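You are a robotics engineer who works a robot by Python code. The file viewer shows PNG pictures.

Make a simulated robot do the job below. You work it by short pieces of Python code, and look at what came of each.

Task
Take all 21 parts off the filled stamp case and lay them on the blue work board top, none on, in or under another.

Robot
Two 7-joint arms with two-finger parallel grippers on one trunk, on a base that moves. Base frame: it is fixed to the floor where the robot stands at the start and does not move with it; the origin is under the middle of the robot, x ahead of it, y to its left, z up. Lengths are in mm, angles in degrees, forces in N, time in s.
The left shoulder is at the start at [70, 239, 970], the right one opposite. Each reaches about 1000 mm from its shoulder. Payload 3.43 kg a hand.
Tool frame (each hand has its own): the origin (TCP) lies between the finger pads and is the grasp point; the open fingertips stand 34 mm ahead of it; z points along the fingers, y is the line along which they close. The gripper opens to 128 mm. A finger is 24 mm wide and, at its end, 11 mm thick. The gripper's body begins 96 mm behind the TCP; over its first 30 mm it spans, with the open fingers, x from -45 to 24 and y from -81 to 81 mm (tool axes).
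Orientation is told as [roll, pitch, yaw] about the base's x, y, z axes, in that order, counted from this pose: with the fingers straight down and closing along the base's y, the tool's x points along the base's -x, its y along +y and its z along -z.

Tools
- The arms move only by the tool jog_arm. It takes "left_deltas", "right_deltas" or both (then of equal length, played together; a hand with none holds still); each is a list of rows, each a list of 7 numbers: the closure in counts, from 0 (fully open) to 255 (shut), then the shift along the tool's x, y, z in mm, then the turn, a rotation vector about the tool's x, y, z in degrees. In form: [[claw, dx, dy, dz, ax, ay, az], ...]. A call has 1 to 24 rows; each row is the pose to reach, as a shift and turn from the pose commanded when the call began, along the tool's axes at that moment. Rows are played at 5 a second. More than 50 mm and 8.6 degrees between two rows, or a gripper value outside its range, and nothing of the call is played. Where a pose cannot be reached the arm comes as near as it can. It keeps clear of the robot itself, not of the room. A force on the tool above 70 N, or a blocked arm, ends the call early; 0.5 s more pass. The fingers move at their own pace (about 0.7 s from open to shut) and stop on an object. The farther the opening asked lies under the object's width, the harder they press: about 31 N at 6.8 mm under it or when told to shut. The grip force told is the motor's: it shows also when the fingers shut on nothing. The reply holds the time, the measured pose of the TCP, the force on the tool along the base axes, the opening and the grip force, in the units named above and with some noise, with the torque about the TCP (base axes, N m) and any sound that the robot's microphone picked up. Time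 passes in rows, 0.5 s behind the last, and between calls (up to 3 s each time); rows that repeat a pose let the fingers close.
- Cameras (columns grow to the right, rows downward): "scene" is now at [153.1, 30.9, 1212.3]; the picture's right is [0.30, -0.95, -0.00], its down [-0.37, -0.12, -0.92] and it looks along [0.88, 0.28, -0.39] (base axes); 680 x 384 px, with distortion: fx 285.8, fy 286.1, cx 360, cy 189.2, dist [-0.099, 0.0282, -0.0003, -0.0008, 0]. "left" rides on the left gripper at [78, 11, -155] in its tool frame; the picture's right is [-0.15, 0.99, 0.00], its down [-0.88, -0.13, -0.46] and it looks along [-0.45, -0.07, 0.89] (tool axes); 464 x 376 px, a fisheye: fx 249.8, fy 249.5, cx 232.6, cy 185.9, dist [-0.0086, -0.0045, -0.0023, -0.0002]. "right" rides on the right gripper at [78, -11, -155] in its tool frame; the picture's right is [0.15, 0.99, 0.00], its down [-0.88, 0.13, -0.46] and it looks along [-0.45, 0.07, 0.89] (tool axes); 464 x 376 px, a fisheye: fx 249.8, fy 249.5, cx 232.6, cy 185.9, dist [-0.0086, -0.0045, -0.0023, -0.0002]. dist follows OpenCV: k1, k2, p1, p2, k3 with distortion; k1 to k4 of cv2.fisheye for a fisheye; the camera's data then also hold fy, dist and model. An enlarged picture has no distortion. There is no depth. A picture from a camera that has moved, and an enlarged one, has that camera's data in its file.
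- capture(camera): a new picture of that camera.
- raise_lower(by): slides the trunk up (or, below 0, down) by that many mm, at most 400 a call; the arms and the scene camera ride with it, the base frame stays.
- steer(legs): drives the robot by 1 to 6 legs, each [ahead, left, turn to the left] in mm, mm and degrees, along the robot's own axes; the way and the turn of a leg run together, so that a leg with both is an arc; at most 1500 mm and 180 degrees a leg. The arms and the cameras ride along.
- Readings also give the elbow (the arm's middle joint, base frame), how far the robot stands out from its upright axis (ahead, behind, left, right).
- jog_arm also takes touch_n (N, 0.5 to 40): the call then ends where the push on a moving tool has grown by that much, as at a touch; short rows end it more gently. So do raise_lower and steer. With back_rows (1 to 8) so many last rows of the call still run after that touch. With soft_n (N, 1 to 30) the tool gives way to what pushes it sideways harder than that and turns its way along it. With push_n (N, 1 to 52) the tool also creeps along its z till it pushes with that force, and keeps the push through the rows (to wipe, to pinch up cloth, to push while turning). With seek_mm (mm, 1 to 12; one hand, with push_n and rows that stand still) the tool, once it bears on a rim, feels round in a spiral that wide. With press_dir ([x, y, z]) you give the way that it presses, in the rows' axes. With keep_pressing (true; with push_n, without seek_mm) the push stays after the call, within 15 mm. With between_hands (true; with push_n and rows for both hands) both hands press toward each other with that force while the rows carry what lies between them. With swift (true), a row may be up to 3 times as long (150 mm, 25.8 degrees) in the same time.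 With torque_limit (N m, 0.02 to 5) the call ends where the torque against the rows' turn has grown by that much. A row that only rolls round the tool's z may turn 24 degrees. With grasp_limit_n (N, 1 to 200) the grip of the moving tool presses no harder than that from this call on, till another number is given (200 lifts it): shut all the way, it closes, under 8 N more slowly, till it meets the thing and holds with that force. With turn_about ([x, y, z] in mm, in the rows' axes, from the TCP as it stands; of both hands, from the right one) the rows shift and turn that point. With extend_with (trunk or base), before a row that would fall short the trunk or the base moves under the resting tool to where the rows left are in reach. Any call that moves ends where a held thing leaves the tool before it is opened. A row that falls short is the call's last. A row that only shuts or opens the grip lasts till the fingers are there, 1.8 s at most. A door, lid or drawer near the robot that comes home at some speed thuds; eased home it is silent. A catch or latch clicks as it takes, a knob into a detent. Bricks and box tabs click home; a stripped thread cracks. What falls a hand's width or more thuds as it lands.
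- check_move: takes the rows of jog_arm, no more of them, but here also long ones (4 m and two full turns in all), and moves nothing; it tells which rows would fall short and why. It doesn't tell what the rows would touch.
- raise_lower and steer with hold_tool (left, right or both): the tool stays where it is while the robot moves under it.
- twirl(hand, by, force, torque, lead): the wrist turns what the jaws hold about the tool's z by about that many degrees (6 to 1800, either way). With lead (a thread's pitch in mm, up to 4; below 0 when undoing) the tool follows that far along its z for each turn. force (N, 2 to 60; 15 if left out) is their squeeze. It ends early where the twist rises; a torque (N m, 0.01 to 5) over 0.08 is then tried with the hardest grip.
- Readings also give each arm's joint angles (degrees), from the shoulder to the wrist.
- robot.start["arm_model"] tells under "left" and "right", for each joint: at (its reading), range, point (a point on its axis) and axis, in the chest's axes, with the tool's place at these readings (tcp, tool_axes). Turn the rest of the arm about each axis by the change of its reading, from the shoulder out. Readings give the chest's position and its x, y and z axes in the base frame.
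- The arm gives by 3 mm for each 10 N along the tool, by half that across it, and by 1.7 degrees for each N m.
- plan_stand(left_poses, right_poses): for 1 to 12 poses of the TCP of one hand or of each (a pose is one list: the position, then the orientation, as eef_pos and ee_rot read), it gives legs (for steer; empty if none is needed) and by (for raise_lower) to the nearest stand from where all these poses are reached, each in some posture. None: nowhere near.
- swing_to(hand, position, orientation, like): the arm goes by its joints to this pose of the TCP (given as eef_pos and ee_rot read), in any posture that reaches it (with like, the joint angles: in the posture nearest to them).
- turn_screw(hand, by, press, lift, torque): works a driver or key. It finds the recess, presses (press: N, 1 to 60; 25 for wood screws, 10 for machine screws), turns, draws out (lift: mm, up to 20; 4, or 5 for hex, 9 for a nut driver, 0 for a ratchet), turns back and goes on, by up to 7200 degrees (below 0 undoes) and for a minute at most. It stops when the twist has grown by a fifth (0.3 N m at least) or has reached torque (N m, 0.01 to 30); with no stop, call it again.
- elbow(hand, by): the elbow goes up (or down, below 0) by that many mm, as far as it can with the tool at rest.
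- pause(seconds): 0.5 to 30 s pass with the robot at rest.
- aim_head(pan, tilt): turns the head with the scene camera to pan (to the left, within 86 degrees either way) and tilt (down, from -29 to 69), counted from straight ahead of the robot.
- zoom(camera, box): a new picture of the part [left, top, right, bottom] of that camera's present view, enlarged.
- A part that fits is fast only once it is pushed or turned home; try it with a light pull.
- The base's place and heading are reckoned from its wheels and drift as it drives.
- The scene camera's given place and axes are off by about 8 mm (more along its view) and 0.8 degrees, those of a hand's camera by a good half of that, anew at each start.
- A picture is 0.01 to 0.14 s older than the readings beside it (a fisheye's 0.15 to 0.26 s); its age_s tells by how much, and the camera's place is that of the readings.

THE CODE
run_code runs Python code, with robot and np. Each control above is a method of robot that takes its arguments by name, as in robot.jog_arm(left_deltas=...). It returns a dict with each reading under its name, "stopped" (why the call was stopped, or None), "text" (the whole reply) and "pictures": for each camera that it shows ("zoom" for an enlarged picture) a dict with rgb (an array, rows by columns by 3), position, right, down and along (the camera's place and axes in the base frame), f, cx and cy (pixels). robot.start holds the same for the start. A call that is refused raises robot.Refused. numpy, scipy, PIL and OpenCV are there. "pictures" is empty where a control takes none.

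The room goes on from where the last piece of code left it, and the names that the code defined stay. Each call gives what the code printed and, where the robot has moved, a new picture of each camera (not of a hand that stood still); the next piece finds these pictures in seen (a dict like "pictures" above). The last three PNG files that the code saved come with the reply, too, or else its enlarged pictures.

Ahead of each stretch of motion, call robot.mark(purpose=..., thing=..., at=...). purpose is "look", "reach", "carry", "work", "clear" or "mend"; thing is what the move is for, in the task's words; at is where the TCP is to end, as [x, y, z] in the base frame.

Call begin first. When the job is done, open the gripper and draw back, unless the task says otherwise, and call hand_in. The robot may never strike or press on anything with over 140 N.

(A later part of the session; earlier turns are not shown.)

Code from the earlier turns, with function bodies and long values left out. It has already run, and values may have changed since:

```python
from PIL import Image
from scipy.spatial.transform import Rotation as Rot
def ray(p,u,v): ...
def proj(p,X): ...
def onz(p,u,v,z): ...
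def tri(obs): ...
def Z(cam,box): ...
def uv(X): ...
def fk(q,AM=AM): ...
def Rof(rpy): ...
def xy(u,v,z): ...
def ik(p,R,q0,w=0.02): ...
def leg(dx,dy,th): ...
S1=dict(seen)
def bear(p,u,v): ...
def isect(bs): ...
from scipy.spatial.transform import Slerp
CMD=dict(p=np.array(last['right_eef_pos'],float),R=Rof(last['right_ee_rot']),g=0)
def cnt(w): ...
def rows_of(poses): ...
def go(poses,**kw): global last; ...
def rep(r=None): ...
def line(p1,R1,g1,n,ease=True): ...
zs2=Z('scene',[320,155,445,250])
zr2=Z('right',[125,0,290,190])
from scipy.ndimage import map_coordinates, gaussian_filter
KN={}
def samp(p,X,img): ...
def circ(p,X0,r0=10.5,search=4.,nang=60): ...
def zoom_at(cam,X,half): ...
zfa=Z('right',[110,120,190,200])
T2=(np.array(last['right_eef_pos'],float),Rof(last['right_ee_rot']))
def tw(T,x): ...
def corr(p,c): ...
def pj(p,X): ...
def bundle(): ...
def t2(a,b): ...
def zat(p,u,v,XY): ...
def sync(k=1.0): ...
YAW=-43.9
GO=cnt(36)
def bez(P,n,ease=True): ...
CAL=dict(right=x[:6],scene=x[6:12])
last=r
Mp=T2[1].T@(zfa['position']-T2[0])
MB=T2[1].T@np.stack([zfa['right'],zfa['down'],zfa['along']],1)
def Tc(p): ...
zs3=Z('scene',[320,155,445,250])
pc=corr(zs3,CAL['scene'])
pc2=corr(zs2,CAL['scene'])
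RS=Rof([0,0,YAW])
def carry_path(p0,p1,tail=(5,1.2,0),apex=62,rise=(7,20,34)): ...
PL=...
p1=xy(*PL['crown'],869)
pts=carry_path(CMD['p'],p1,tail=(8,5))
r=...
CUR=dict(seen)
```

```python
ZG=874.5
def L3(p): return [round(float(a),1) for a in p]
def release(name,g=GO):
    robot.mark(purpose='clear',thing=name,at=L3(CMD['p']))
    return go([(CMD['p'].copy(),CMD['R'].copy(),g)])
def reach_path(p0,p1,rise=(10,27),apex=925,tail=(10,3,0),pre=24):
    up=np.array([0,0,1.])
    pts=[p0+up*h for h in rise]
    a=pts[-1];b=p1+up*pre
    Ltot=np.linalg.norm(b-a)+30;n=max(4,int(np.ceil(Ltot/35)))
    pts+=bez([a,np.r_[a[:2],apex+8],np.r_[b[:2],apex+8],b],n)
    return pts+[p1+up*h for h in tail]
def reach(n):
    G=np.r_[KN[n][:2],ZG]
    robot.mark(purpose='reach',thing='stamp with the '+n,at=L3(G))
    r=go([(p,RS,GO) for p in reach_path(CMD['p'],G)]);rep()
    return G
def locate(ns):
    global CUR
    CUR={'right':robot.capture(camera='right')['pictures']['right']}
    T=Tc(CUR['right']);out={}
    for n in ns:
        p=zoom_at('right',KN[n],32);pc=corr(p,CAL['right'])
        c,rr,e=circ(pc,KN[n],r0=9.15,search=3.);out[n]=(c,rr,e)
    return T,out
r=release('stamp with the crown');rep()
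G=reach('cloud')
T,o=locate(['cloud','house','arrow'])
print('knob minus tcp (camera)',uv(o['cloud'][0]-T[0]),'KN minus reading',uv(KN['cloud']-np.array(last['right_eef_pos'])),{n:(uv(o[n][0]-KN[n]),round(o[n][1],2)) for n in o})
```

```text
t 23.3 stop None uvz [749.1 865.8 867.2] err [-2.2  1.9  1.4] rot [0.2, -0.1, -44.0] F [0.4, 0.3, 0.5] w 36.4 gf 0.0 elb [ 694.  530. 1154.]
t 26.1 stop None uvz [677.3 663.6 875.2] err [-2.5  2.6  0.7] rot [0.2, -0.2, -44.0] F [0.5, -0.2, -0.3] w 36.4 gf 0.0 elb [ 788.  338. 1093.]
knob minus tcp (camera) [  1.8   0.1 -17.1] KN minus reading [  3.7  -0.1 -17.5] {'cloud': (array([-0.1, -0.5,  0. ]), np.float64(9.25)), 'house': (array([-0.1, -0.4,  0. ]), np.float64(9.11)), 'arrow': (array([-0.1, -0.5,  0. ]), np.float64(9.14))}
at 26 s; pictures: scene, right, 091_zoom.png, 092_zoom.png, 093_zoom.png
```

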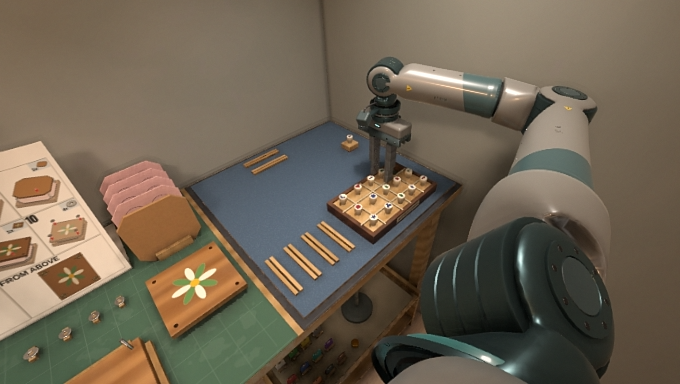

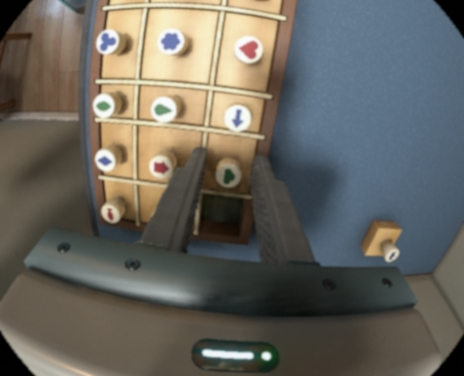

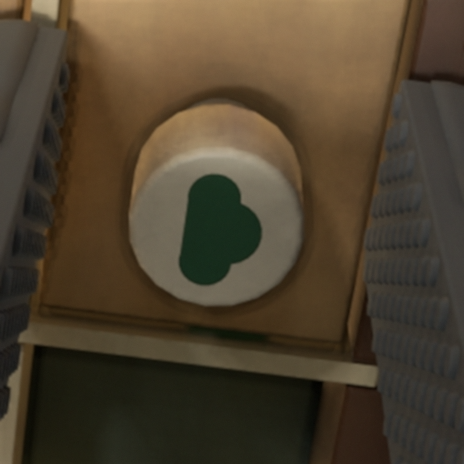

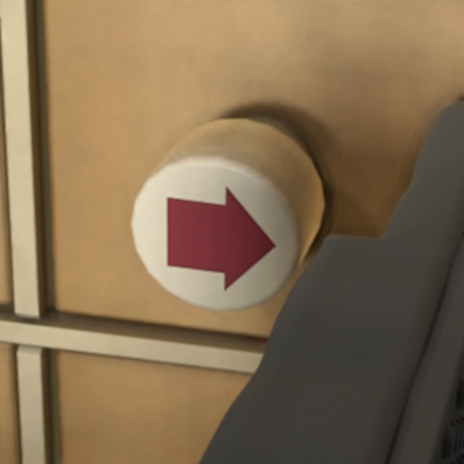

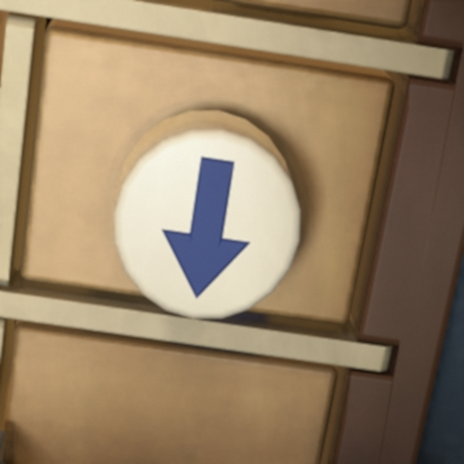

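```python
CMD['p']=CMD['p']+xy(-2.5,0,0)
def grip(n,dv=0.):
    p=CMD['p']+xy(0,dv,0)
    robot.mark(purpose='reach',thing='stamp with the '+n,at=L3(p))
    r=go([(p,RS,255)]);rep()
    return (not r['stopped']) and 15<r['right_grip_width']<20
def carry(n,dz=-8.1):
    p1=xy(*PL[n],CMD['p'][2]+dz)
    robot.mark(purpose='carry',thing='stamp with the '+n,at=L3(p1))
    r=go([(p,RS,255) for p in carry_path(CMD['p'],p1,tail=(5.5,1.5,0))]);rep()
    return (not r['stopped']) and 15<r['right_grip_width']<20
def check(n):
    T,o=locate([n]);d=uv(o[n][0]-T[0]);print(n,'knob-tcp',d,'r',round(o[n][1],2),round(o[n][2],2),'KN-reading',uv(KN[n]-np.array(last['right_eef_pos'])));return d
if grip('cloud') and carry('cloud'):
    print(last['text'][-200:])
    release('stamp with the cloud');reach('arrow');d=check('arrow')
    z2=Z('scene',[320,120,445,250])
```

```text
t 26.6 stop None uvz [677.3 663.9 874.9] err [-0.6  1.1  0.4] rot [0.0, 0.0, -43.9] F [0.5, 0.2, 0.6] w 17.4 gf 30.7 elb [ 789.  342. 1094.]
t 29.7 stop None uvz [688.9 865.4 869.4] err [ 0.9 -0.4  3. ] rot [0.1, 0.0, -43.9] F [0.8, 0.2, 4.3] w 17.4 gf 31.1 elb [ 697.  526. 1160.]
2]
stands out: [747.0, 299.0, 475.0, 724.0]
chest position: [204.7, 0.4, 1118.4]
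chest axes: [[0.5526, 0.8334, -0.0038], [-0.8334, 0.5526, 0.0009], [0.0028, 0.0027, 1.0]]
head pan, tilt: [-56.1, 40.0]
t 33.3 stop None uvz [638.1 662.6 874.5] err [ 0.3 -0.8  0. ] rot [0.0, 0.0, -43.9] F [-0.3, 0.6, 0.2] w 36.2 gf 0.1 elb [ 784.  356. 1103.]
arrow knob-tcp [ -2.9   0.4 -14.9] r 9.19 0.05 KN-reading [ -0.8   0.4 -16.8]
at 33 s; pictures: scene, right, 100_zoom.png, 101_zoom.png
```

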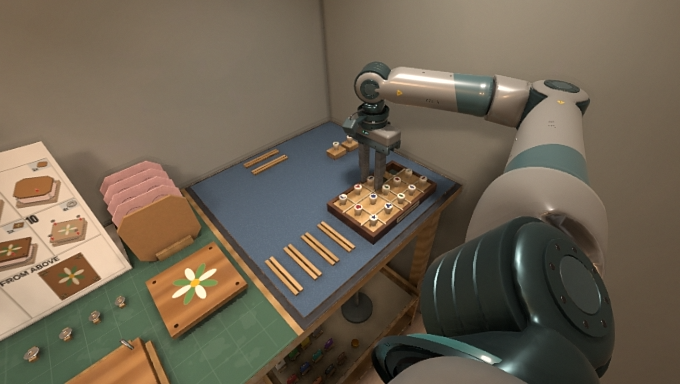

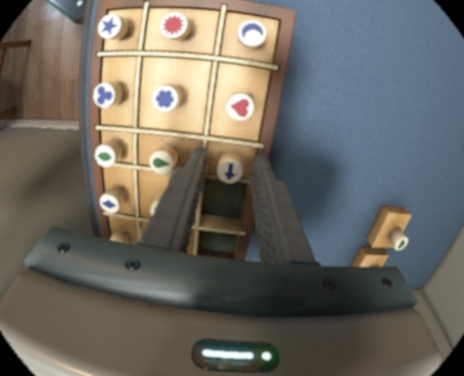

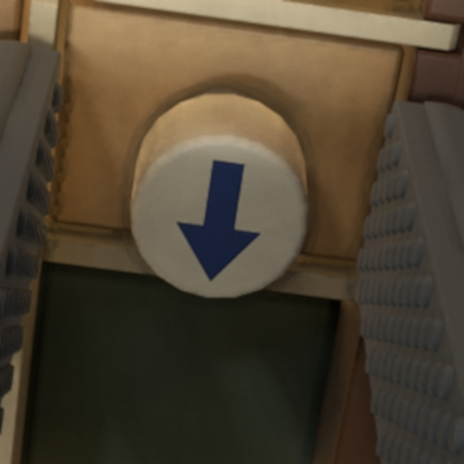

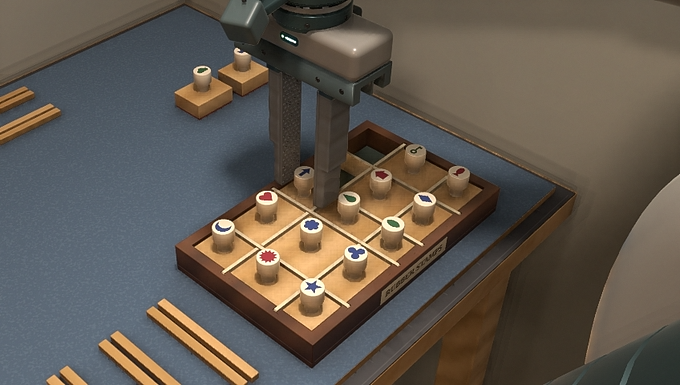

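```python
def cycle(n,nxt):
    global d
    dv=d[1] if abs(d[1])>1.0 else 0.
    if abs(d[1])>3.5 or abs(d[0])>6: print('off centre',d);return False
    if not grip(n,dv): return False
    if not carry(n,dz=-7.6): return False
    if last['right_contact_force'][2]>12: return False
    release('stamp with the '+n)
    if nxt:
        reach(nxt)
        if last['stopped']: return False
        d=check(nxt)
    return True
ok=cycle('arrow','moon') and cycle('moon','heart') and cycle('heart','key')
print(ok,last['stands out']);z2=Z('scene',[290,120,445,250]);Image.fromarray(z2['rgb']).save('a.png')
```

```text
t 33.8 stop None uvz [638.3 662.3 873.4] err [ 0.3 -1.1 -1.1] rot [0.0, 0.0, -43.9] F [-0.2, -1.0, 0.9] w 17.2 gf 30.7 elb [ 784.  356. 1103.]
t 38.0 stop None uvz [653.7 923.1 867.3] err [ 0.6 -1.8  0.4] rot [0.2, -0.1, -44.0] F [0.7, -0.3, -0.7] w 17.2 gf 30.9 elb [ 641.  583. 1157.]
t 42.4 stop None uvz [538.5 659.9 874.1] err [-0.5 -1.7 -0.4] rot [0.2, -0.1, -44.0] F [0.7, -0.3, -0.4] w 36.4 gf 0.0 elb [ 766.  410. 1136.]
moon knob-tcp [ -0.5   0.9 -16.3] r 9.31 0.05 KN-reading [ -0.9   1.6 -16.4]
t 43.3 stop None uvz [538.5 660.4 873.9] err [-0.2 -1.4 -0.6] rot [0.1, -0.1, -44.0] F [-0.2, -0.3, 0.2] w 17.3 gf 31.2 elb [ 763.  408. 1139.]
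t 46.8 stop None uvz [598.8 924.8 867.5] err [ 1.2 -0.   0.6] rot [0.1, 0.0, -44.0] F [-0.3, 0.6, 0.3] w 17.3 gf 31.0 elb [ 636.  589. 1161.]
t 50.8 stop None uvz [591.2 660.5 874.3] err [ 0.  -2.9 -0.2] rot [0.0, 0.1, -44.1] F [0.3, 0.2, -0.5] w 36.3 gf 0.0 elb [ 777.  378. 1119.]
heart knob-tcp [ -2.3   1.1 -14.9] r 9.22 0.05 KN-reading [ -2.    2.  -16.6]
t 51.4 stop None uvz [591.1 660.9 873.8] err [-0.6 -3.4 -0.7] rot [-0.1, 0.1, -44.1] F [0.0, 0.4, 0.4] w 17.7 gf 31.2 elb [ 778.  377. 1119.]
t 54.6 stop None uvz [614.1 864.4 868. ] err [-0.4  0.9  1.1] rot [0.2, -0.2, -43.9] F [-0.6, -0.1, -0.6] w 17.7 gf 30.9 elb [ 689.  535. 1162.]
t 58.3 stop None uvz [733.3 614.4 875.8] err [1.6 0.3 1.3] rot [0.1, -0.1, -43.9] F [0.5, -0.8, -0.3] w 36.2 gf 0.1 elb [ 793.  281. 1062.]
key knob-tcp [ -0.5   0.6 -16.7] r 9.19 0.05 KN-reading [ -0.9  -1.3 -18.1]
True [747.0, 299.0, 473.0, 743.0]
at 58 s; pictures: scene, right, a.png
```

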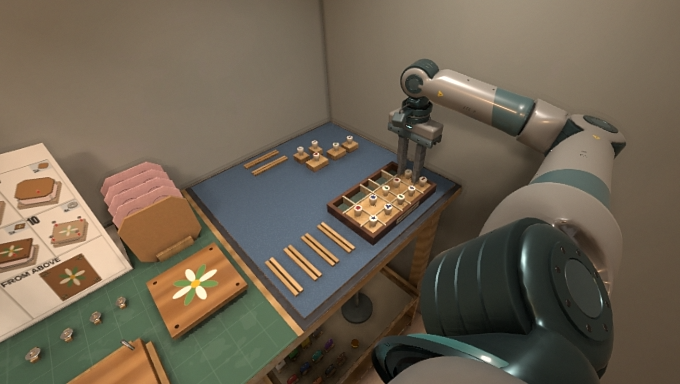

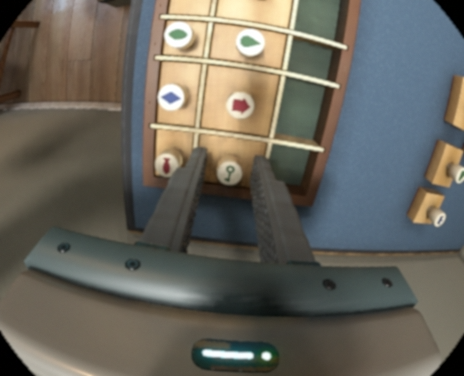

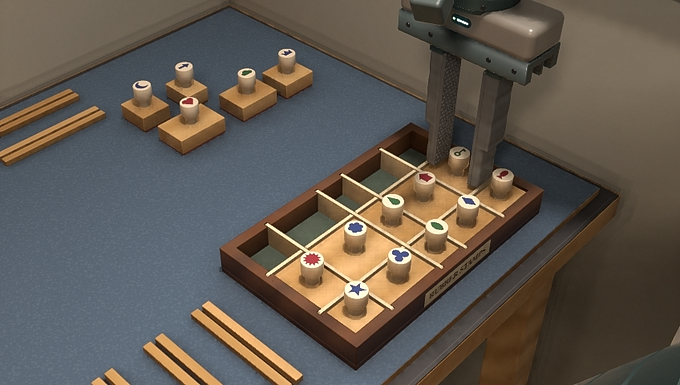

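```python
DZ=-8.3
def cycle(n,nxt):
    global d
    dv=d[1] if abs(d[1])>1.0 else 0.
    if abs(d[1])>3.5 or abs(d[0])>6: print('off centre',d);return False
    if not grip(n,dv): return False
    if not carry(n,dz=DZ): return False
    if last['right_contact_force'][2]>12: return False
    release('stamp with the '+n)
    if nxt:
        reach(nxt)
        if last['stopped']: return False
        d=check(nxt)
    return True
ok=cycle('key','house') and cycle('house','drop') and cycle('drop','flower')
print(ok,last['stands out']);z2=Z('scene',[290,120,445,250]);Image.fromarray(z2['rgb']).save('a.png')
```

```text
t 58.9 stop None uvz [733.8 614.3 875.6] err [ 1.8 -0.1  1.1] rot [0.1, -0.1, -43.9] F [-0.1, 0.6, 0.3] w 17.4 gf 31.4 elb [ 793.  281. 1062.]
t 61.7 stop None uvz [756.2 800.3 869.4] err [ 1.8 -1.3  3.2] rot [0.1, -0.1, -43.9] F [-0.4, 0.1, 2.0] w 17.4 gf 30.8 elb [ 745.  459. 1147.]
t 65.4 stop None uvz [684.1 611.7 874.8] err [ 1.2 -2.1  0.3] rot [0.1, 0.0, -44.0] F [-1.1, -0.2, 0.0] w 36.2 gf 0.1 elb [ 792.  290. 1065.]
house knob-tcp [ -1.8   2.2 -17. ] r 9.26 0.05 KN-reading [ -2.3   0.6 -17.1]
t 66.2 stop None uvz [683.8 612.8 875.8] err [ 0.2 -2.6  1.3] rot [0.0, 0.0, -44.0] F [-0.1, -0.1, 0.3] w 17.4 gf 31.3 elb [ 791.  293. 1070.]
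t 69.1 stop None uvz [691.6 797.4 868.1] err [ 0.  -2.3  1.9] rot [-0.2, -0.1, -44.0] F [-1.4, -0.4, 4.3] w 17.4 gf 31.0 elb [ 740.  463. 1149.]
t 72.6 stop None uvz [637.7 611.4 873.9] err [-0.5  0.2 -0.6] rot [0.6, 0.0, -44.0] F [0.7, 0.4, -0.4] w 36.5 gf 0.0 elb [ 791.  304. 1076.]
drop knob-tcp [ -0.9   0.2 -16.5] r 9.27 0.05 KN-reading [  0.5   0.3 -16.2]
t 73.1 stop None uvz [639.  610.7 875.5] err [-0.  -1.2  1. ] rot [0.5, 0.1, -44.0] F [-0.4, 0.0, 0.4] w 17.3 gf 30.8 elb [ 791.  304. 1076.]
t 76.0 stop None uvz [634.6 796.9 869.8] err [ 0.3 -1.9  3.6] rot [0.5, 0.0, -44.0] F [-1.3, -1.7, 4.5] w 17.3 gf 31.3 elb [ 733.  473. 1162.]
t 80.2 stop None uvz [590.6 611.2 875.3] err [ 0.5 -0.2  0.8] rot [0.4, 0.1, -44.0] F [-0.7, 0.4, 0.2] w 36.2 gf 0.1 elb [ 790.  332. 1093.]
flower knob-tcp [ -1.7  -0.1 -17.4] r 9.33 0.05 KN-reading [ -0.6  -0.2 -17.6]
True [748.0, 299.0, 472.0, 744.0]
at 80 s; pictures: scene, right, a.png
```

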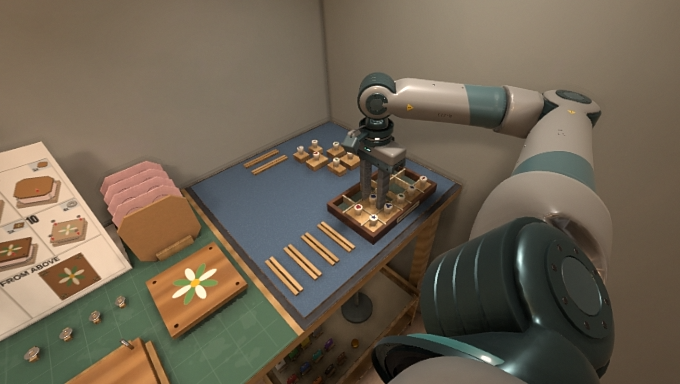

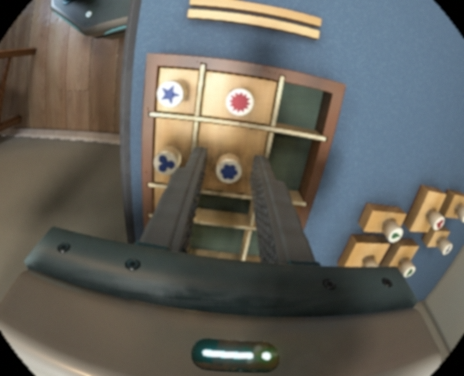

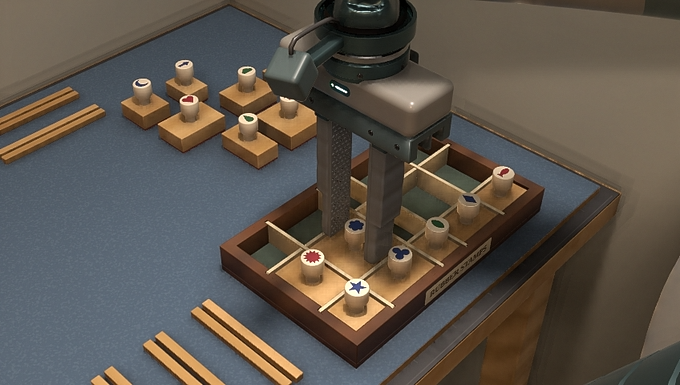

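```python
DZ=-7.9
ok=cycle('flower','sun') and cycle('sun','fish')
print(ok,last['stands out'],last['right_joint angles']);z2=Z('scene',[290,120,445,250]);Image.fromarray(z2['rgb']).save('a.png')
```

```text
t 80.7 stop None uvz [591.1 611.  875.1] err [ 0.7 -0.7  0.6] rot [0.4, 0.1, -44.0] F [-0.3, 0.2, 0.6] w 17.5 gf 30.5 elb [ 791.  330. 1088.]
t 83.7 stop None uvz [571.3 796.6 868.8] err [-0.7  0.2  2.2] rot [0.4, 0.1, -44.0] F [0.6, -0.5, 0.6] w 17.5 gf 31.4 elb [ 723.  493. 1164.]
t 87.2 stop None uvz [537.8 610.8 873.2] err [-0.1  0.9 -1.3] rot [0.4, 0.1, -44.0] F [-0.1, 0.5, -0.5] w 36.5 gf 0.1 elb [ 782.  370. 1111.]
sun knob-tcp [ -1.1  -0.6 -15.1] r 9.28 0.05 KN-reading [  0.7  -0.6 -15.5]
t 87.9 stop None uvz [538.4 610.4 872.6] err [ 0.   0.2 -1.9] rot [0.3, 0.2, -44.0] F [-0.8, -0.9, 0.9] w 17.2 gf 30.8 elb [ 783.  368. 1110.]
t 91.0 stop None uvz [508.4 795.1 865.4] err [ 0.3 -1.7 -1.2] rot [0.3, 0.2, -44.0] F [0.3, 0.3, -0.8] w 17.2 gf 31.1 elb [ 702.  518. 1175.]
t 95.2 stop None uvz [734.  565.1 874. ] err [-0.1 -1.1 -0.5] rot [0.4, -0.1, -44.0] F [0.2, -0.1, -0.4] w 36.6 gf 0.0 elb [ 793.  230. 1071.]
fish knob-tcp [ -0.1   0.8 -15.8] r 9.21 0.04 KN-reading [ -0.7   0.8 -16.3]
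True [748.0, 299.0, 472.0, 733.0] [109.0, 110.4, -102.7, 114.2, -94.1, 97.0, -75.4]
at 95 s; pictures: scene, right, a.png
```

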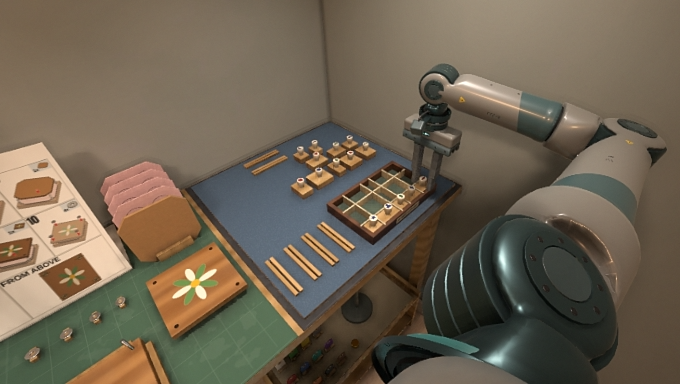

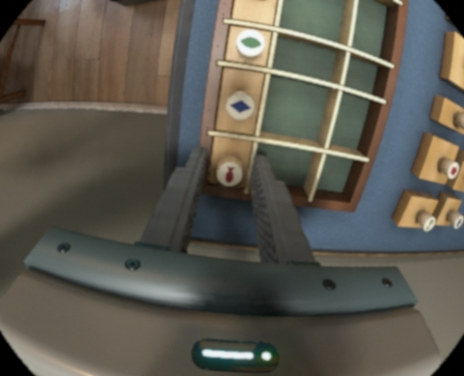

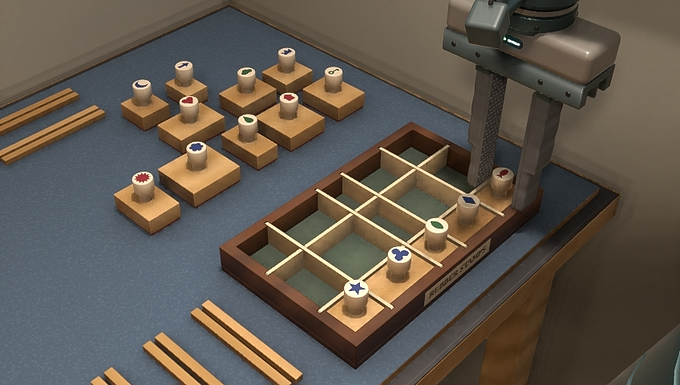

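```python
PL.update(fish=(755,738),diamond=(691,737),leaf=(634,736),club=(573,735),star=(508,734))
ok=cycle('fish','diamond') and cycle('diamond','leaf') and cycle('leaf','club') and cycle('club','star')
print(ok,last['stands out'],last['right_joint angles']);z2=Z('scene',[290,120,445,250]);Image.fromarray(z2['rgb']).save('a.png')
```

```text
t 95.8 stop None uvz [734.7 566.5 875.8] err [ 1.4 -0.6  1.3] rot [0.3, -0.1, -44.0] F [0.3, -0.6, 1.3] w 17.3 gf 30.6 elb [ 791.  231. 1071.]
t 98.8 stop None uvz [755.9 739.1 867.1] err [1.4 0.1 0.5] rot [0.5, -0.2, -44.0] F [1.7, -0.4, 2.9] w 17.3 gf 31.2 elb [ 772.  394. 1120.]
t 103.0 stop None uvz [683.8 564.4 873.7] err [ 0.2 -1.3 -0.8] rot [0.2, -0.1, -44.1] F [0.7, -0.5, 0.1] w 36.6 gf 0.1 elb [ 795.  240. 1098.]
diamond knob-tcp [ -0.6  -0.2 -15.3] r 9.27 0.04 KN-reading [ -1.1   0.7 -16. ]
t 103.5 stop None uvz [683.8 564.6 873.7] err [ 0.3 -1.2 -0.8] rot [0.1, -0.1, -44.1] F [-0.1, 0.0, 1.3] w 17.2 gf 31.2 elb [ 795.  242. 1098.]
t 106.4 stop None uvz [691.3 736.9 869.1] err [ 0.2 -0.2  2.5] rot [0.2, 0.0, -44.1] F [-0.1, -0.2, 1.9] w 17.2 gf 30.7 elb [ 769.  405. 1123.]
t 110.0 stop None uvz [639.6 563.6 875.1] err [-0.2 -1.   0.6] rot [0.1, 0.0, -44.1] F [-0.1, 0.4, 0.6] w 36.5 gf 0.1 elb [ 794.  259. 1103.]
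leaf knob-tcp [ -1.2  -0.8 -15.4] r 9.25 0.05 KN-reading [ -0.6   0.9 -17.4]
t 110.5 stop None uvz [639.7 563.6 875.2] err [-0.1 -1.   0.7] rot [0.1, 0.1, -44.0] F [0.0, 0.0, 1.3] w 17.7 gf 30.8 elb [ 794.  259. 1103.]
t 113.3 stop None uvz [634.4 736.  867.9] err [ 0.3 -0.3  1.3] rot [0.2, -0.1, -44.0] F [1.1, -0.4, 2.2] w 17.7 gf 30.9 elb [ 763.  419. 1121.]
t 116.5 stop None uvz [591.7 563.  871.8] err [ 0.4 -1.  -2.7] rot [0.1, -0.1, -44.0] F [-0.1, -0.2, 0.4] w 36.2 gf 0.1 elb [ 791.  287. 1108.]
club knob-tcp [ -0.8   0.4 -17.5] r 9.32 0.04 KN-reading [ -1.    0.5 -14.1]
t 117.5 stop None uvz [591.7 563.4 871.7] err [ 0.7 -0.7 -2.8] rot [0.1, 0.0, -44.0] F [-0.2, 0.2, -0.7] w 17.3 gf 31.1 elb [ 794.  289. 1109.]
t 120.6 stop None uvz [572.3 734.3 867.3] err [-1.   0.   0.7] rot [0.2, 0.0, -44.0] F [-0.6, 1.0, 1.2] w 17.3 gf 31.2 elb [ 752.  444. 1124.]
t 123.8 stop None uvz [541.8 562.  874.9] err [ 1.2 -2.3  0.4] rot [0.1, 0.1, -44.0] F [-0.1, -0.5, 0.2] w 36.2 gf 0.0 elb [ 787.  325. 1114.]
star knob-tcp [ -2.1  -0.5 -16.7] r 9.25 0.05 KN-reading [ -2.5   0.7 -17.2]
True [747.0, 299.0, 472.0, 744.0] [92.3, 96.3, -92.8, 137.6, -90.8, 89.6, -38.3]
at 124 s; pictures: scene, right, a.png
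```

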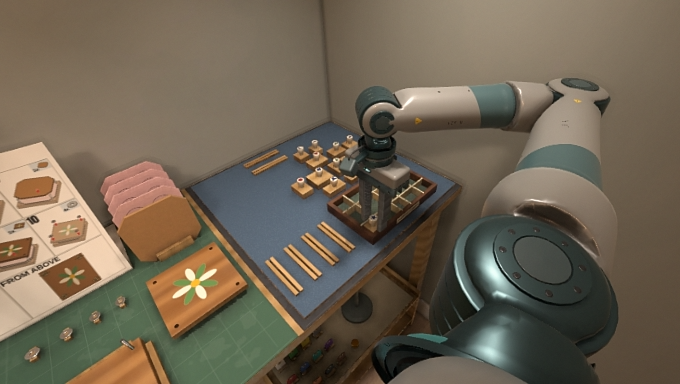

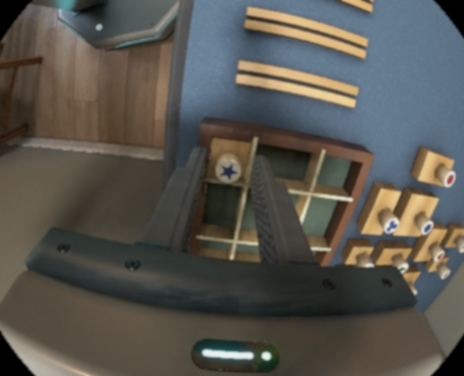

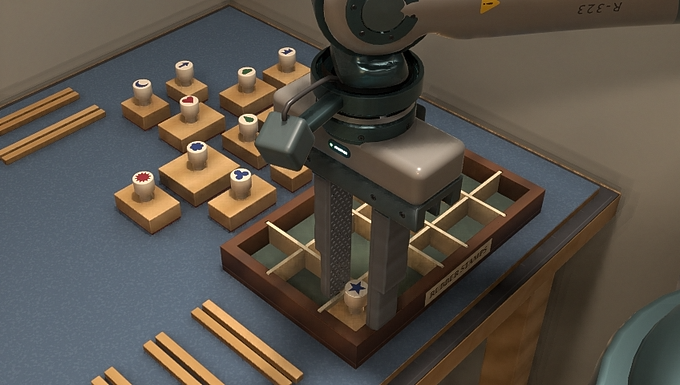

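```python
ok=cycle('star',None);print(ok)
zs4=Z('scene',[320,155,445,250]);zr4=Z('right',[10,80,170,260])
Image.fromarray(zr4['rgb']).resize((928,928),Image.LANCZOS).save('a.png')
Image.fromarray(zs4['rgb']).resize((1360,770),Image.LANCZOS).save('b.png')
```

```text
t 124.3 stop None uvz [541.9 562.4 874.8] err [ 1.5 -2.1  0.3] rot [0.1, 0.1, -44.0] F [0.5, -0.4, 0.1] w 17.3 gf 30.7 elb [ 789.  326. 1116.]
t 127.1 stop None uvz [510.3 732.9 869.4] err [ 0.9 -2.4  2.8] rot [0.4, -0.2, -44.0] F [2.3, -2.2, 9.5] w 17.3 gf 31.4 elb [ 734.  475. 1123.]
True
at 129 s; pictures: scene, right, a.png, b.png
```

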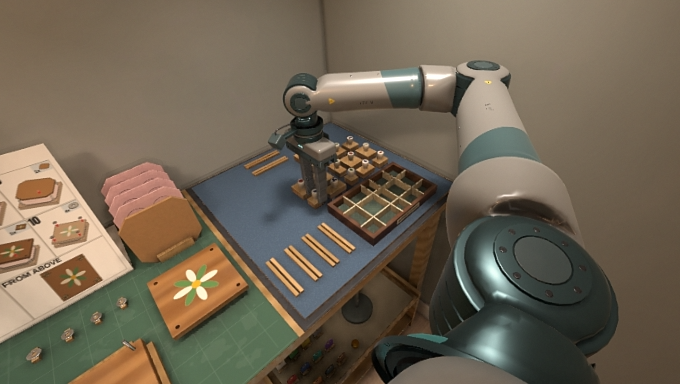

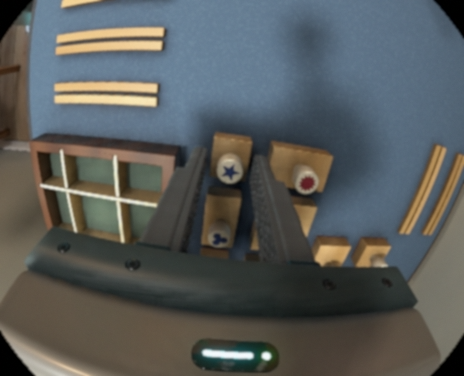

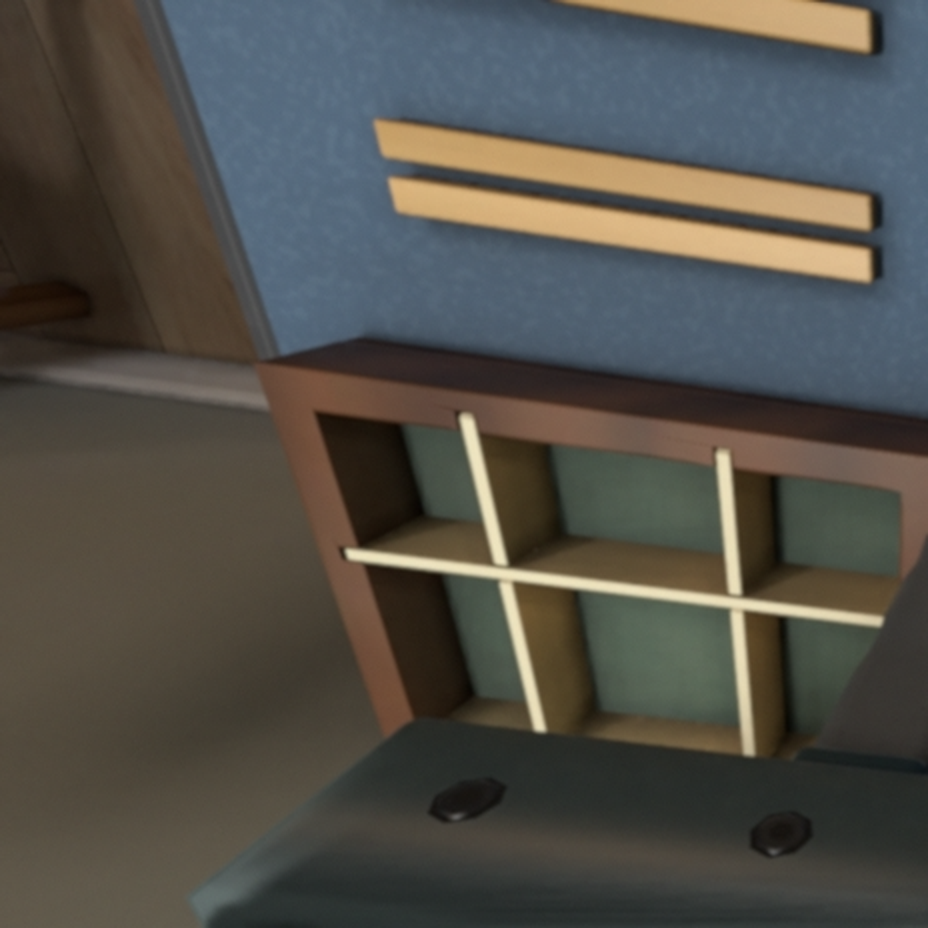

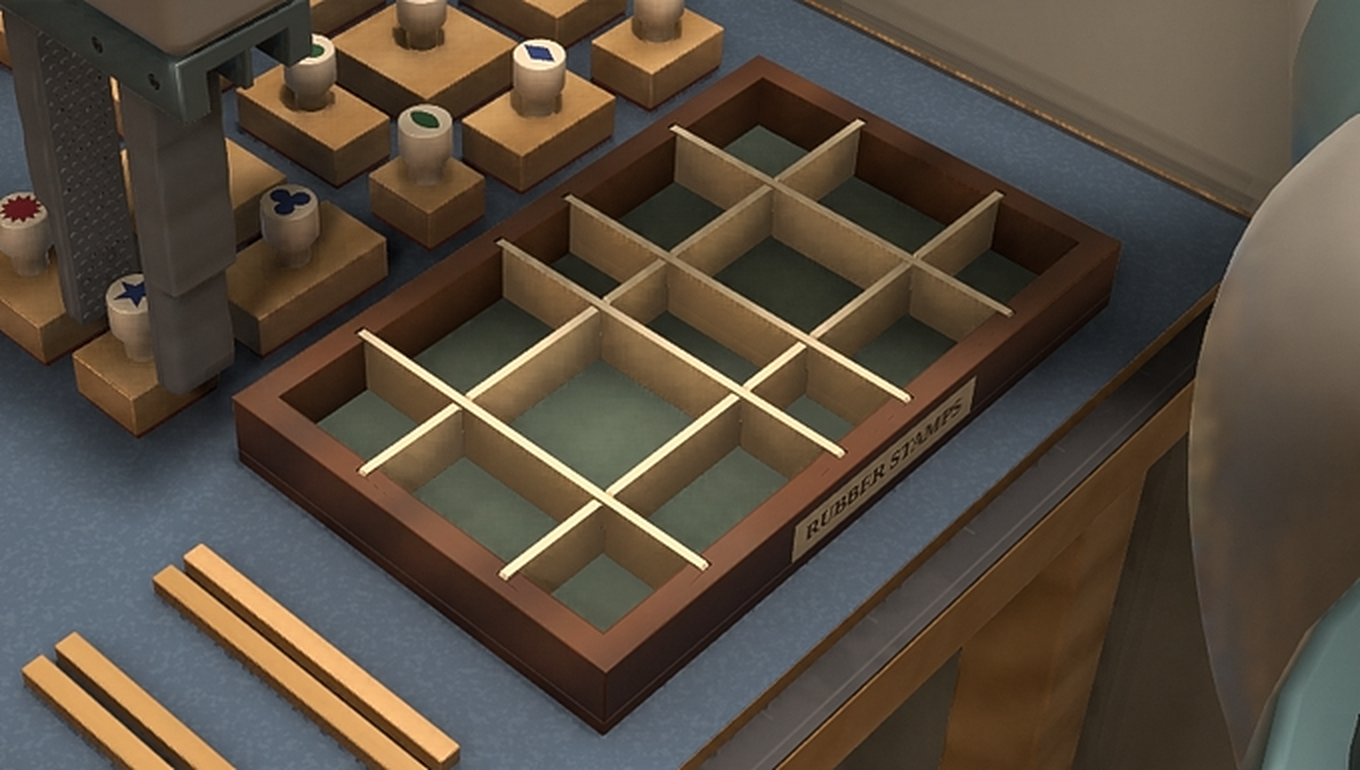

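```python
A=corr(zr2,CAL['right']);B=corr(zs4,CAL['scene'])
E={}
for n,a,b in [('s1n',(331,321),(706,566)),('s1f',(888,430),(361,331)),('s2n',(331,595),(842,453)),('s2f',(839,685),(498,241)),('s3n',(333,719),(909,399)),('s3f',(817,801),(567,197)),('s4n',(334,904),(1011,313)),('s4f',(783,973),(672,126)),('L1l',(494,135),(503,577)),('L1r',(450,1063),(1001,195)),('L2l',(738,186),(362,472)),('L2r',(625,1088),(862,122))]:
    X,e=t2(a,b);E[n]=uv(onz(A,a[0]/2.5-.3,a[1]/2.5-.3,835.5));print(n,X,e,E[n])
DV={}
for n,a,b in [('s1','s1n','s1f'),('s2','s2n','s2f'),('s3','s3n','s3f'),('s4','s4n','s4f'),('L1','L1l','L1r'),('L2','L2l','L2r')]:
    dd=E[b]-E[a];DV[n]=(E[a]+E[b])/2;print(n,DV[n],np.linalg.norm(dd),np.degrees(np.arctan2(dd[1],dd[0])))
# floor height from the inner corner, blotter stack's right edge
print('floor z',zat(B,601/2,361/2,xy(619.5,639.5,0)),zat(B,757/2,124/2,xy(751.5,685,0)),'board z',zat(B,605/2,735/2,xy(511.9,536.2,0)),zat(B,239/2,460/2,xy(508.5,690.7,0)))
P1=corr(S1['scene'],CAL['scene']);P2=corr(S1['right'],CAL['right'])
print('blotters',uv(tri([(P1,186,199),(P2,266,116)])[0]),uv(tri([(P1,160,165),(P2,239,178)])[0]))
ROT=1.1
eu=xy(np.cos(np.radians(ROT)),np.sin(np.radians(ROT)),0);ev=np.cross([0,0,1],eu);ez=np.array([0,0,1.])
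RD=Rof([0,0,45+ROT]);RL=Rof([0,0,-45+ROT])
TH=25
def lay_pose(Rg,lean,edge,hb,zb=807.5,th=TH):
    Rt=Rot.from_rotvec(np.cross(ez,lean)*np.radians(th)).as_matrix()
    p=xy(edge[0],edge[1],zb)+Rt@(ez*(34+hb)-lean*1.5)
    return p,Rt@Rg
for ps in ([(xy(*DV['s1'][:2],900),RD),(xy(*DV['s1'][:2],861),RD),(xy(*DV['s1'][:2],900),RD),lay_pose(RD,eu,(312,775),12.5),(xy(*DV['s4'][:2],900),RD),(xy(*DV['s4'][:2],861),RD),lay_pose(RD,eu,(426,777),12.5)],[(xy(600,641,900),RL),lay_pose(RL,-ev,(428,945),12.5)]):
    print(robot.check_move(right_deltas=rows_of([(p,R,200) for p,R in ps]))['text'])
print(uv(lay_pose(RD,eu,(312,775),12.5)[0]),uv(lay_pose(RD,eu,(312,775),12.5)[1][:,2]*100))
```

```text
s1n [559.6 542.2 835.5] [0.2, 0.2] [559.5 542.4 835.5]
s1f [557.2 686.3 836. ] [0.2, 0.2] [557.  686.5 835.5]
s2n [622.8 543.  835.8] [0.3, 0.3] [622.6 543.1 835.5]
s2f [620.1 687.1 835.7] [0.3, 0.3] [620.  687.3 835.5]
s3n [656.  543.5 835.2] [0.7, 0.7] [655.4 544.1 835.5]
s3f [653.3 687.3 835.5] [0.7, 0.7] [652.9 687.8 835.5]
s4n [711.5 544.5 835.2] [0.7, 0.7] [710.8 545.1 835.5]
s4f [707.9 687.7 836.5] [0.6, 0.6] [707.7 688.2 835.5]
L1l [515.8 580.3 835.5] [0.2, 0.2] [515.9 580.2 835.5]
L1r [760.3 583.3 834.1] [1.0, 1.0] [758.8 584.2 835.5]
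L2l [514.9 639.1 836.4] [0.1, 0.1] [514.8 639.  835.5]
L2r [758.6 642.6 834.9] [1.1, 1.1] [757.4 643.3 835.5]
s1 [558.2 614.5 835.5] 144.12553778407664 90.9812734035871
s2 [621.3 615.2 835.5] 144.210250057072 91.02861963786933
s3 [654.1 615.9 835.5] 143.76451341002894 91.01905392745621
s4 [709.3 616.6 835.5] 143.19222343383413 91.25176893251383
L1 [637.3 582.2 835.5] 242.92561754638223 0.939010722758239
L2 [636.1 641.1 835.5] 242.55919214438302 1.0092627622521642
floor z 812.3551405155011 815.6411243505875 board z 806.7468546940413 808.9800273043575
blotters [253.5 848.8 918.6] [254.1 993.2 936.6]
every row is in reach
every row is in reach
[330.3 775.4 850.3] [-42.3  -0.8 -90.6]
at 129 s; pictures: scene
```

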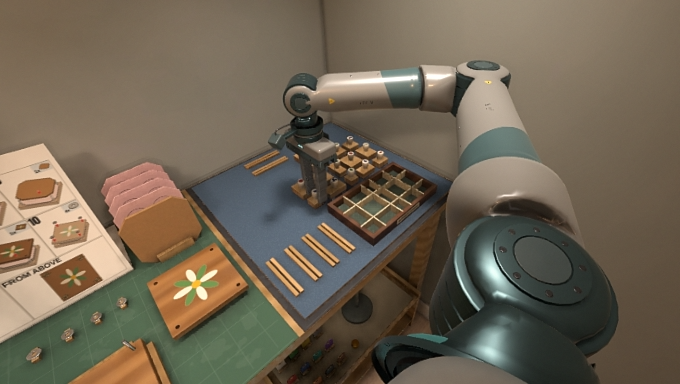

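```python
GD=cnt(16);ZD=860.5
def blend(pts,R0_,R1_,g0,g1,i0,i1):
    sl=Slerp([0,1],Rot.from_matrix([R0_,R1_]));out=[]
    for i,p in enumerate(pts):
        s=np.clip((i+1-i0)/(i1-i0),0,1);s=0.65*s+0.35*(3*s*s-2*s**3)
        out.append((p,sl(s).as_matrix(),g0+(g1-g0)*s))
    return out
def ang(Ra,Rb): return np.degrees(Rot.from_matrix(Ra.T@Rb).magnitude())
def steps(poses):
    P=[CMD['p']]+[a[0] for a in poses];R=[CMD['R']]+[a[1] for a in poses]
    return np.linalg.norm(np.diff(P,axis=0),axis=1).max().round(1),round(max(ang(R[i],R[i+1]) for i in range(len(poses))),1),len(poses)
def reach_div(n,G,Rg,head,apex=915):
    # head: poses that take the hand clear of what it has just let go
    a=head[-1][0];b=G+ez*20
    nn=max(5,int(np.ceil((np.linalg.norm(b-a)+40)/35)),int(np.ceil(ang(head[-1][1],Rg)/7.2)))
    pts=bez([a,np.r_[a[:2],apex],np.r_[b[:2],apex],b],nn)
    poses=head+blend(pts,head[-1][1],Rg,head[-1][2],GD,0,nn)+[(G+ez*h,Rg,GD) for h in (9,3,0)]
    print(steps(poses))
    robot.mark(purpose='reach',thing=n,at=L3(G))
    r=go(poses);rep();return r
def strip_y(show=False):
    p=robot.capture(camera='right')['pictures']['right'];T=Tc(p)
    zz=Z('right',[180,70,290,190]);pc=corr(zz,CAL['right']);img=gaussian_filter(zz['rgb'].astype(float)[...,2],.7)
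    zt_=T[0][2]-835.5;ys=np.arange(-5.5,5.5,.05);out=[]
    for x in (22,19,16,13,8,4,0):
        v=samp(pc,np.array([tw(T,(x,y,25.)) for y in ys]),img);g=np.gradient(v)
        k=int(3.0/.05);sc_=g[:-k]-g[k:];i=sc_.argmax();out.append(ys[i]+1.5)
    print('strip y',np.round(out,2),'depth',round(34-zt_,1))
    return np.median(out),zz
G=xy(*DV['s1'][:2],ZD)+xy(-.6,0,0)
head=[(CMD['p']+ez*h,RS,GO) for h in (10,28)]
reach_div('first short divider',G,RD,head)
y,zz=strip_y()
```

```text
(np.float64(18.0), np.float64(8.1), 18)
t 132.7 stop None uvz [560.5 613.8 860.3] err [ 1.6 -2.5 -0.2] rot [0.1, -0.1, 46.3] F [-0.3, 1.1, 0.0] w 15.3 gf 0.0 elb [ 783.  356. 1120.]
strip y [1.6 1.6 1.6 1.5 1.5 0.3 0.2] depth 9.9
at 133 s; pictures: scene, right, 194_zoom.png
```

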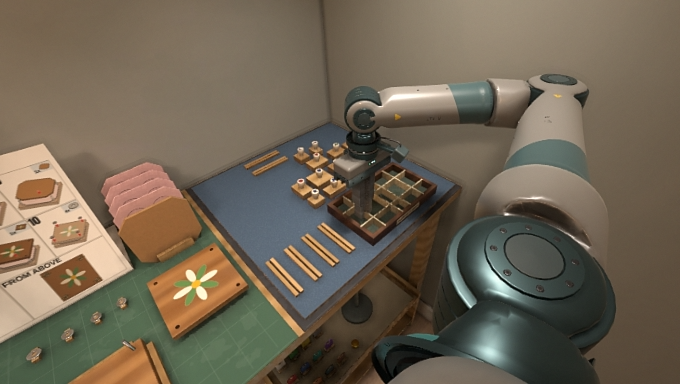

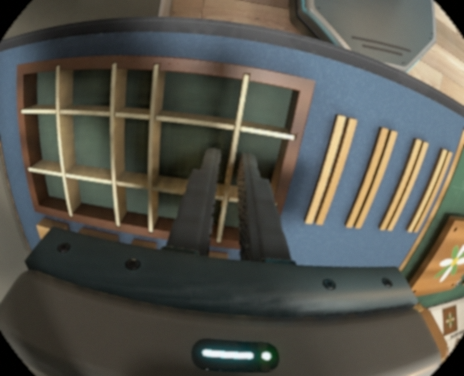

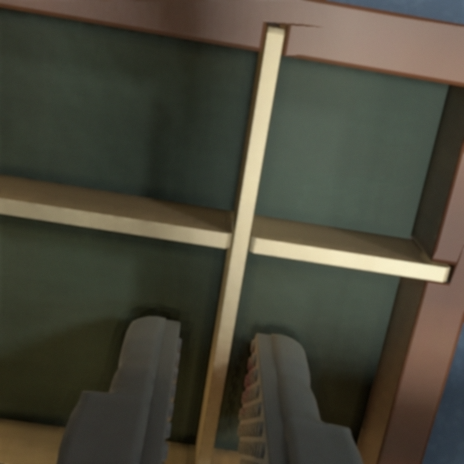

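```python
def grip_div(n,y):
    p=CMD['p']+CMD['R']@np.array([0,y if abs(y)>.6 else 0,0])
    robot.mark(purpose='reach',thing=n,at=L3(p))
    r=go([(p,CMD['R'].copy(),GD+(255-GD)*.35)]*(abs(y)>.6)+[(p,CMD['R'].copy(),255)]);rep()
    return not r['stopped']
grip_div('first short divider',y);y2,zz=strip_y()
Image.fromarray(zz['rgb']).save('a.png')
pg=CMD['p'].copy()
if abs(last['right_contact_force'][0])<4 and abs(last['right_contact_force'][1])<4 and last['right_grip_width']>0.2:
    pl,Rl=lay_pose(RD,eu,(312,775),12)
    robot.mark(purpose='carry',thing='first short divider',at=L3(pl))
    r=go([(pg+ez*h,RD,255) for h in (3,9,17,26,34)]);rep();print(r['right_torque'])
    z2=Z('scene',[315,160,425,250]);Image.fromarray(z2['rgb']).save('b.png')
```

```text
Traceback (most recent call last):
  File "code35", line 6, in <module>
    grip_div('first short divider',y);y2,zz=strip_y()
    ~~~~~~~~^^^^^^^^^^^^^^^^^^^^^^^^^
  File "code35", line 4, in grip_div
    r=go([(p,CMD['R'].copy(),GD+(255-GD)*.35)]*(abs(y)>.6)+[(p,CMD['R'].copy(),255)]);rep()
         ~~~~~~~~~~~~~~~~~~~~~~~~~~~~~~~~~~~~~^^~~~~~~~~~~
TypeError: can't multiply sequence by non-int of type 'numpy.bool'
at 133 s; pictures: none, as the robot has not moved
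```

```python
def grip_div(n,y):
    big=bool(abs(y)>.6)
    p=CMD['p']+CMD['R']@np.array([0,y if big else 0,0])
    robot.mark(purpose='reach',thing=n,at=L3(p))
    r=go([(p,CMD['R'].copy(),GD+(255-GD)*.35)]*int(big)+[(p,CMD['R'].copy(),255)]);rep()
    return not r['stopped']
grip_div('first short divider',y);y2,zz=strip_y()
Image.fromarray(zz['rgb']).save('a.png')
pg=CMD['p'].copy()
if abs(last['right_contact_force'][0])<4 and abs(last['right_contact_force'][1])<4 and last['right_finger_force']>15:
    pl,Rl=lay_pose(RD,eu,(312,775),12)
    robot.mark(purpose='carry',thing='first short divider',at=L3(pl))
    r=go([(pg+ez*h,RD,255) for h in (3,9,17,26,34)]);rep();print(r['right_torque'])
    z2=Z('scene',[315,160,425,250]);Image.fromarray(z2['rgb']).save('b.png')
```

```text
t 133.3 stop None uvz [557.1 613.1 859.3] err [-0.3 -1.6 -1.2] rot [-0.2, -0.4, 46.2] F [0.4, -0.2, 1.2] w 2.3 gf 31.0 elb [ 781.  358. 1118.]
strip y [ 0.5  0.5  0.5  0.3  3.6 -1.8 -1.2] depth 9.4
t 134.8 stop None uvz [556.1 614.5 893.9] err [ 0.1  0.1 -0.6] rot [-0.2, -0.4, 46.2] F [0.2, 1.0, 0.5] w 2.3 gf 30.9 elb [ 785.  359. 1120.]
[0.01, 0.02, 0.01]
at 135 s; pictures: scene, right, a.png, b.png
```

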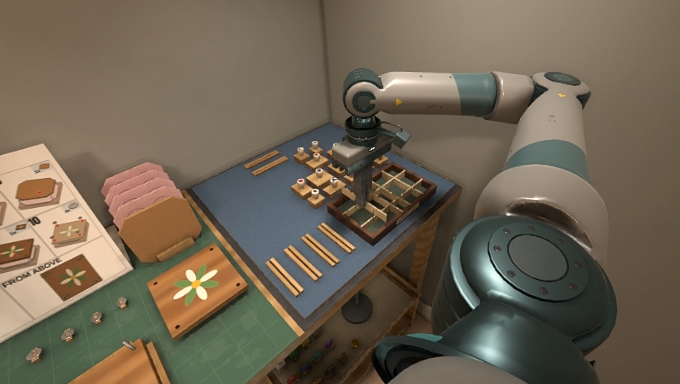

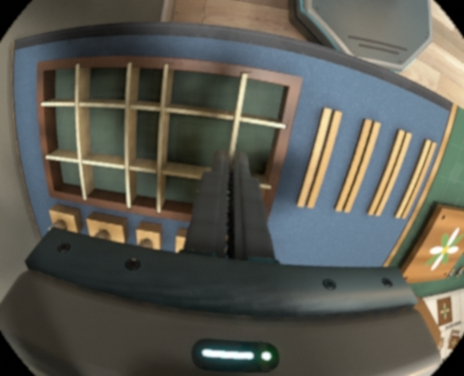

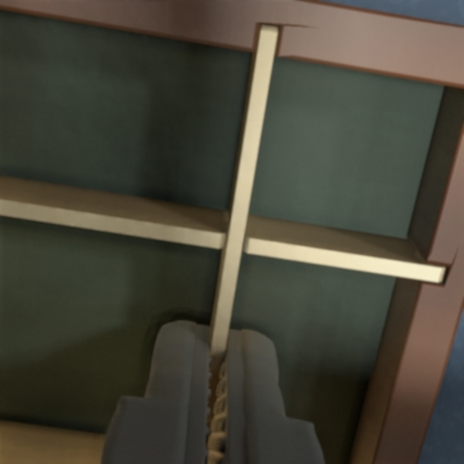

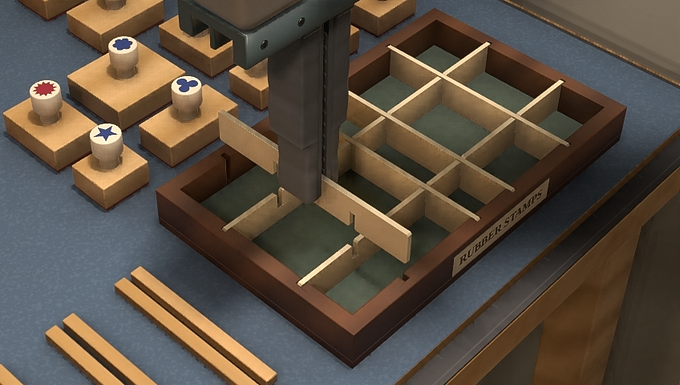

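```python
def carry_div_poses(a,Rg,pl,Rl,tail,apex=940):
    b=pl+ez*16
    nn=max(6,int(np.ceil((np.linalg.norm(b-a)+40)/35)))
    pts=bez([a,np.r_[a[:2],apex],np.r_[b[:2],apex],b],nn)
    return blend(pts,Rg,Rl,255,255,1,nn)+[(pl+ez*h,Rl,255) for h in tail]
poses=carry_div_poses(CMD['p'],RD,pl,Rl,(7,4));print(steps(poses));print([uv(p[0]).round() for p in poses])
r=go(poses);rep()
if not r['stopped']:
    r=go([(pl+ez*h,Rl,255) for h in (2,0,-2,-3.5)],touch_n=1.5);rep();print('planned',uv(pl))
    if r['stopped']: CMD.update(p=np.r_[pl[:2],r['right_eef_pos'][2]],R=Rl.copy())
z2=Z('scene',[205,195,285,255]);z3=Z('right',[170,70,300,200])
```

```text
(np.float64(41.5), np.float64(3.3), 12)
[array([550., 619., 907.]), array([530., 633., 917.]), array([503., 652., 923.]), array([472., 674., 926.]), array([438., 699., 925.]), array([404., 722., 920.]), array([374., 744., 911.]), array([348., 762., 898.]), array([333., 773., 881.]), array([330., 775., 866.]), array([330., 775., 857.]), array([330., 775., 854.])]
t 137.6 stop None uvz [332.5 772.7 854.4] err [-0.2 -3.6  0.6] rot [25.0, -0.3, 46.1] F [0.3, 0.0, -0.2] w 2.3 gf 30.9 elb [ 682.  548. 1097.]
t 139.0 stop stopped in row 4 (right hand): the force on the tool changed by as much as was asked; the commanded pose now lies on the row's line, as far along as the tool got uvz [333.  772.2 850.9] err [0. 0. 0.] rot [25.0, -0.3, 46.1] F [-0.6, -0.2, 1.8] w 2.3 gf 31.3 elb [ 684.  545. 1096.]
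planned [330.1 775.3 849.8]
at 139 s; pictures: scene, right, 204_zoom.png, 205_zoom.png
```

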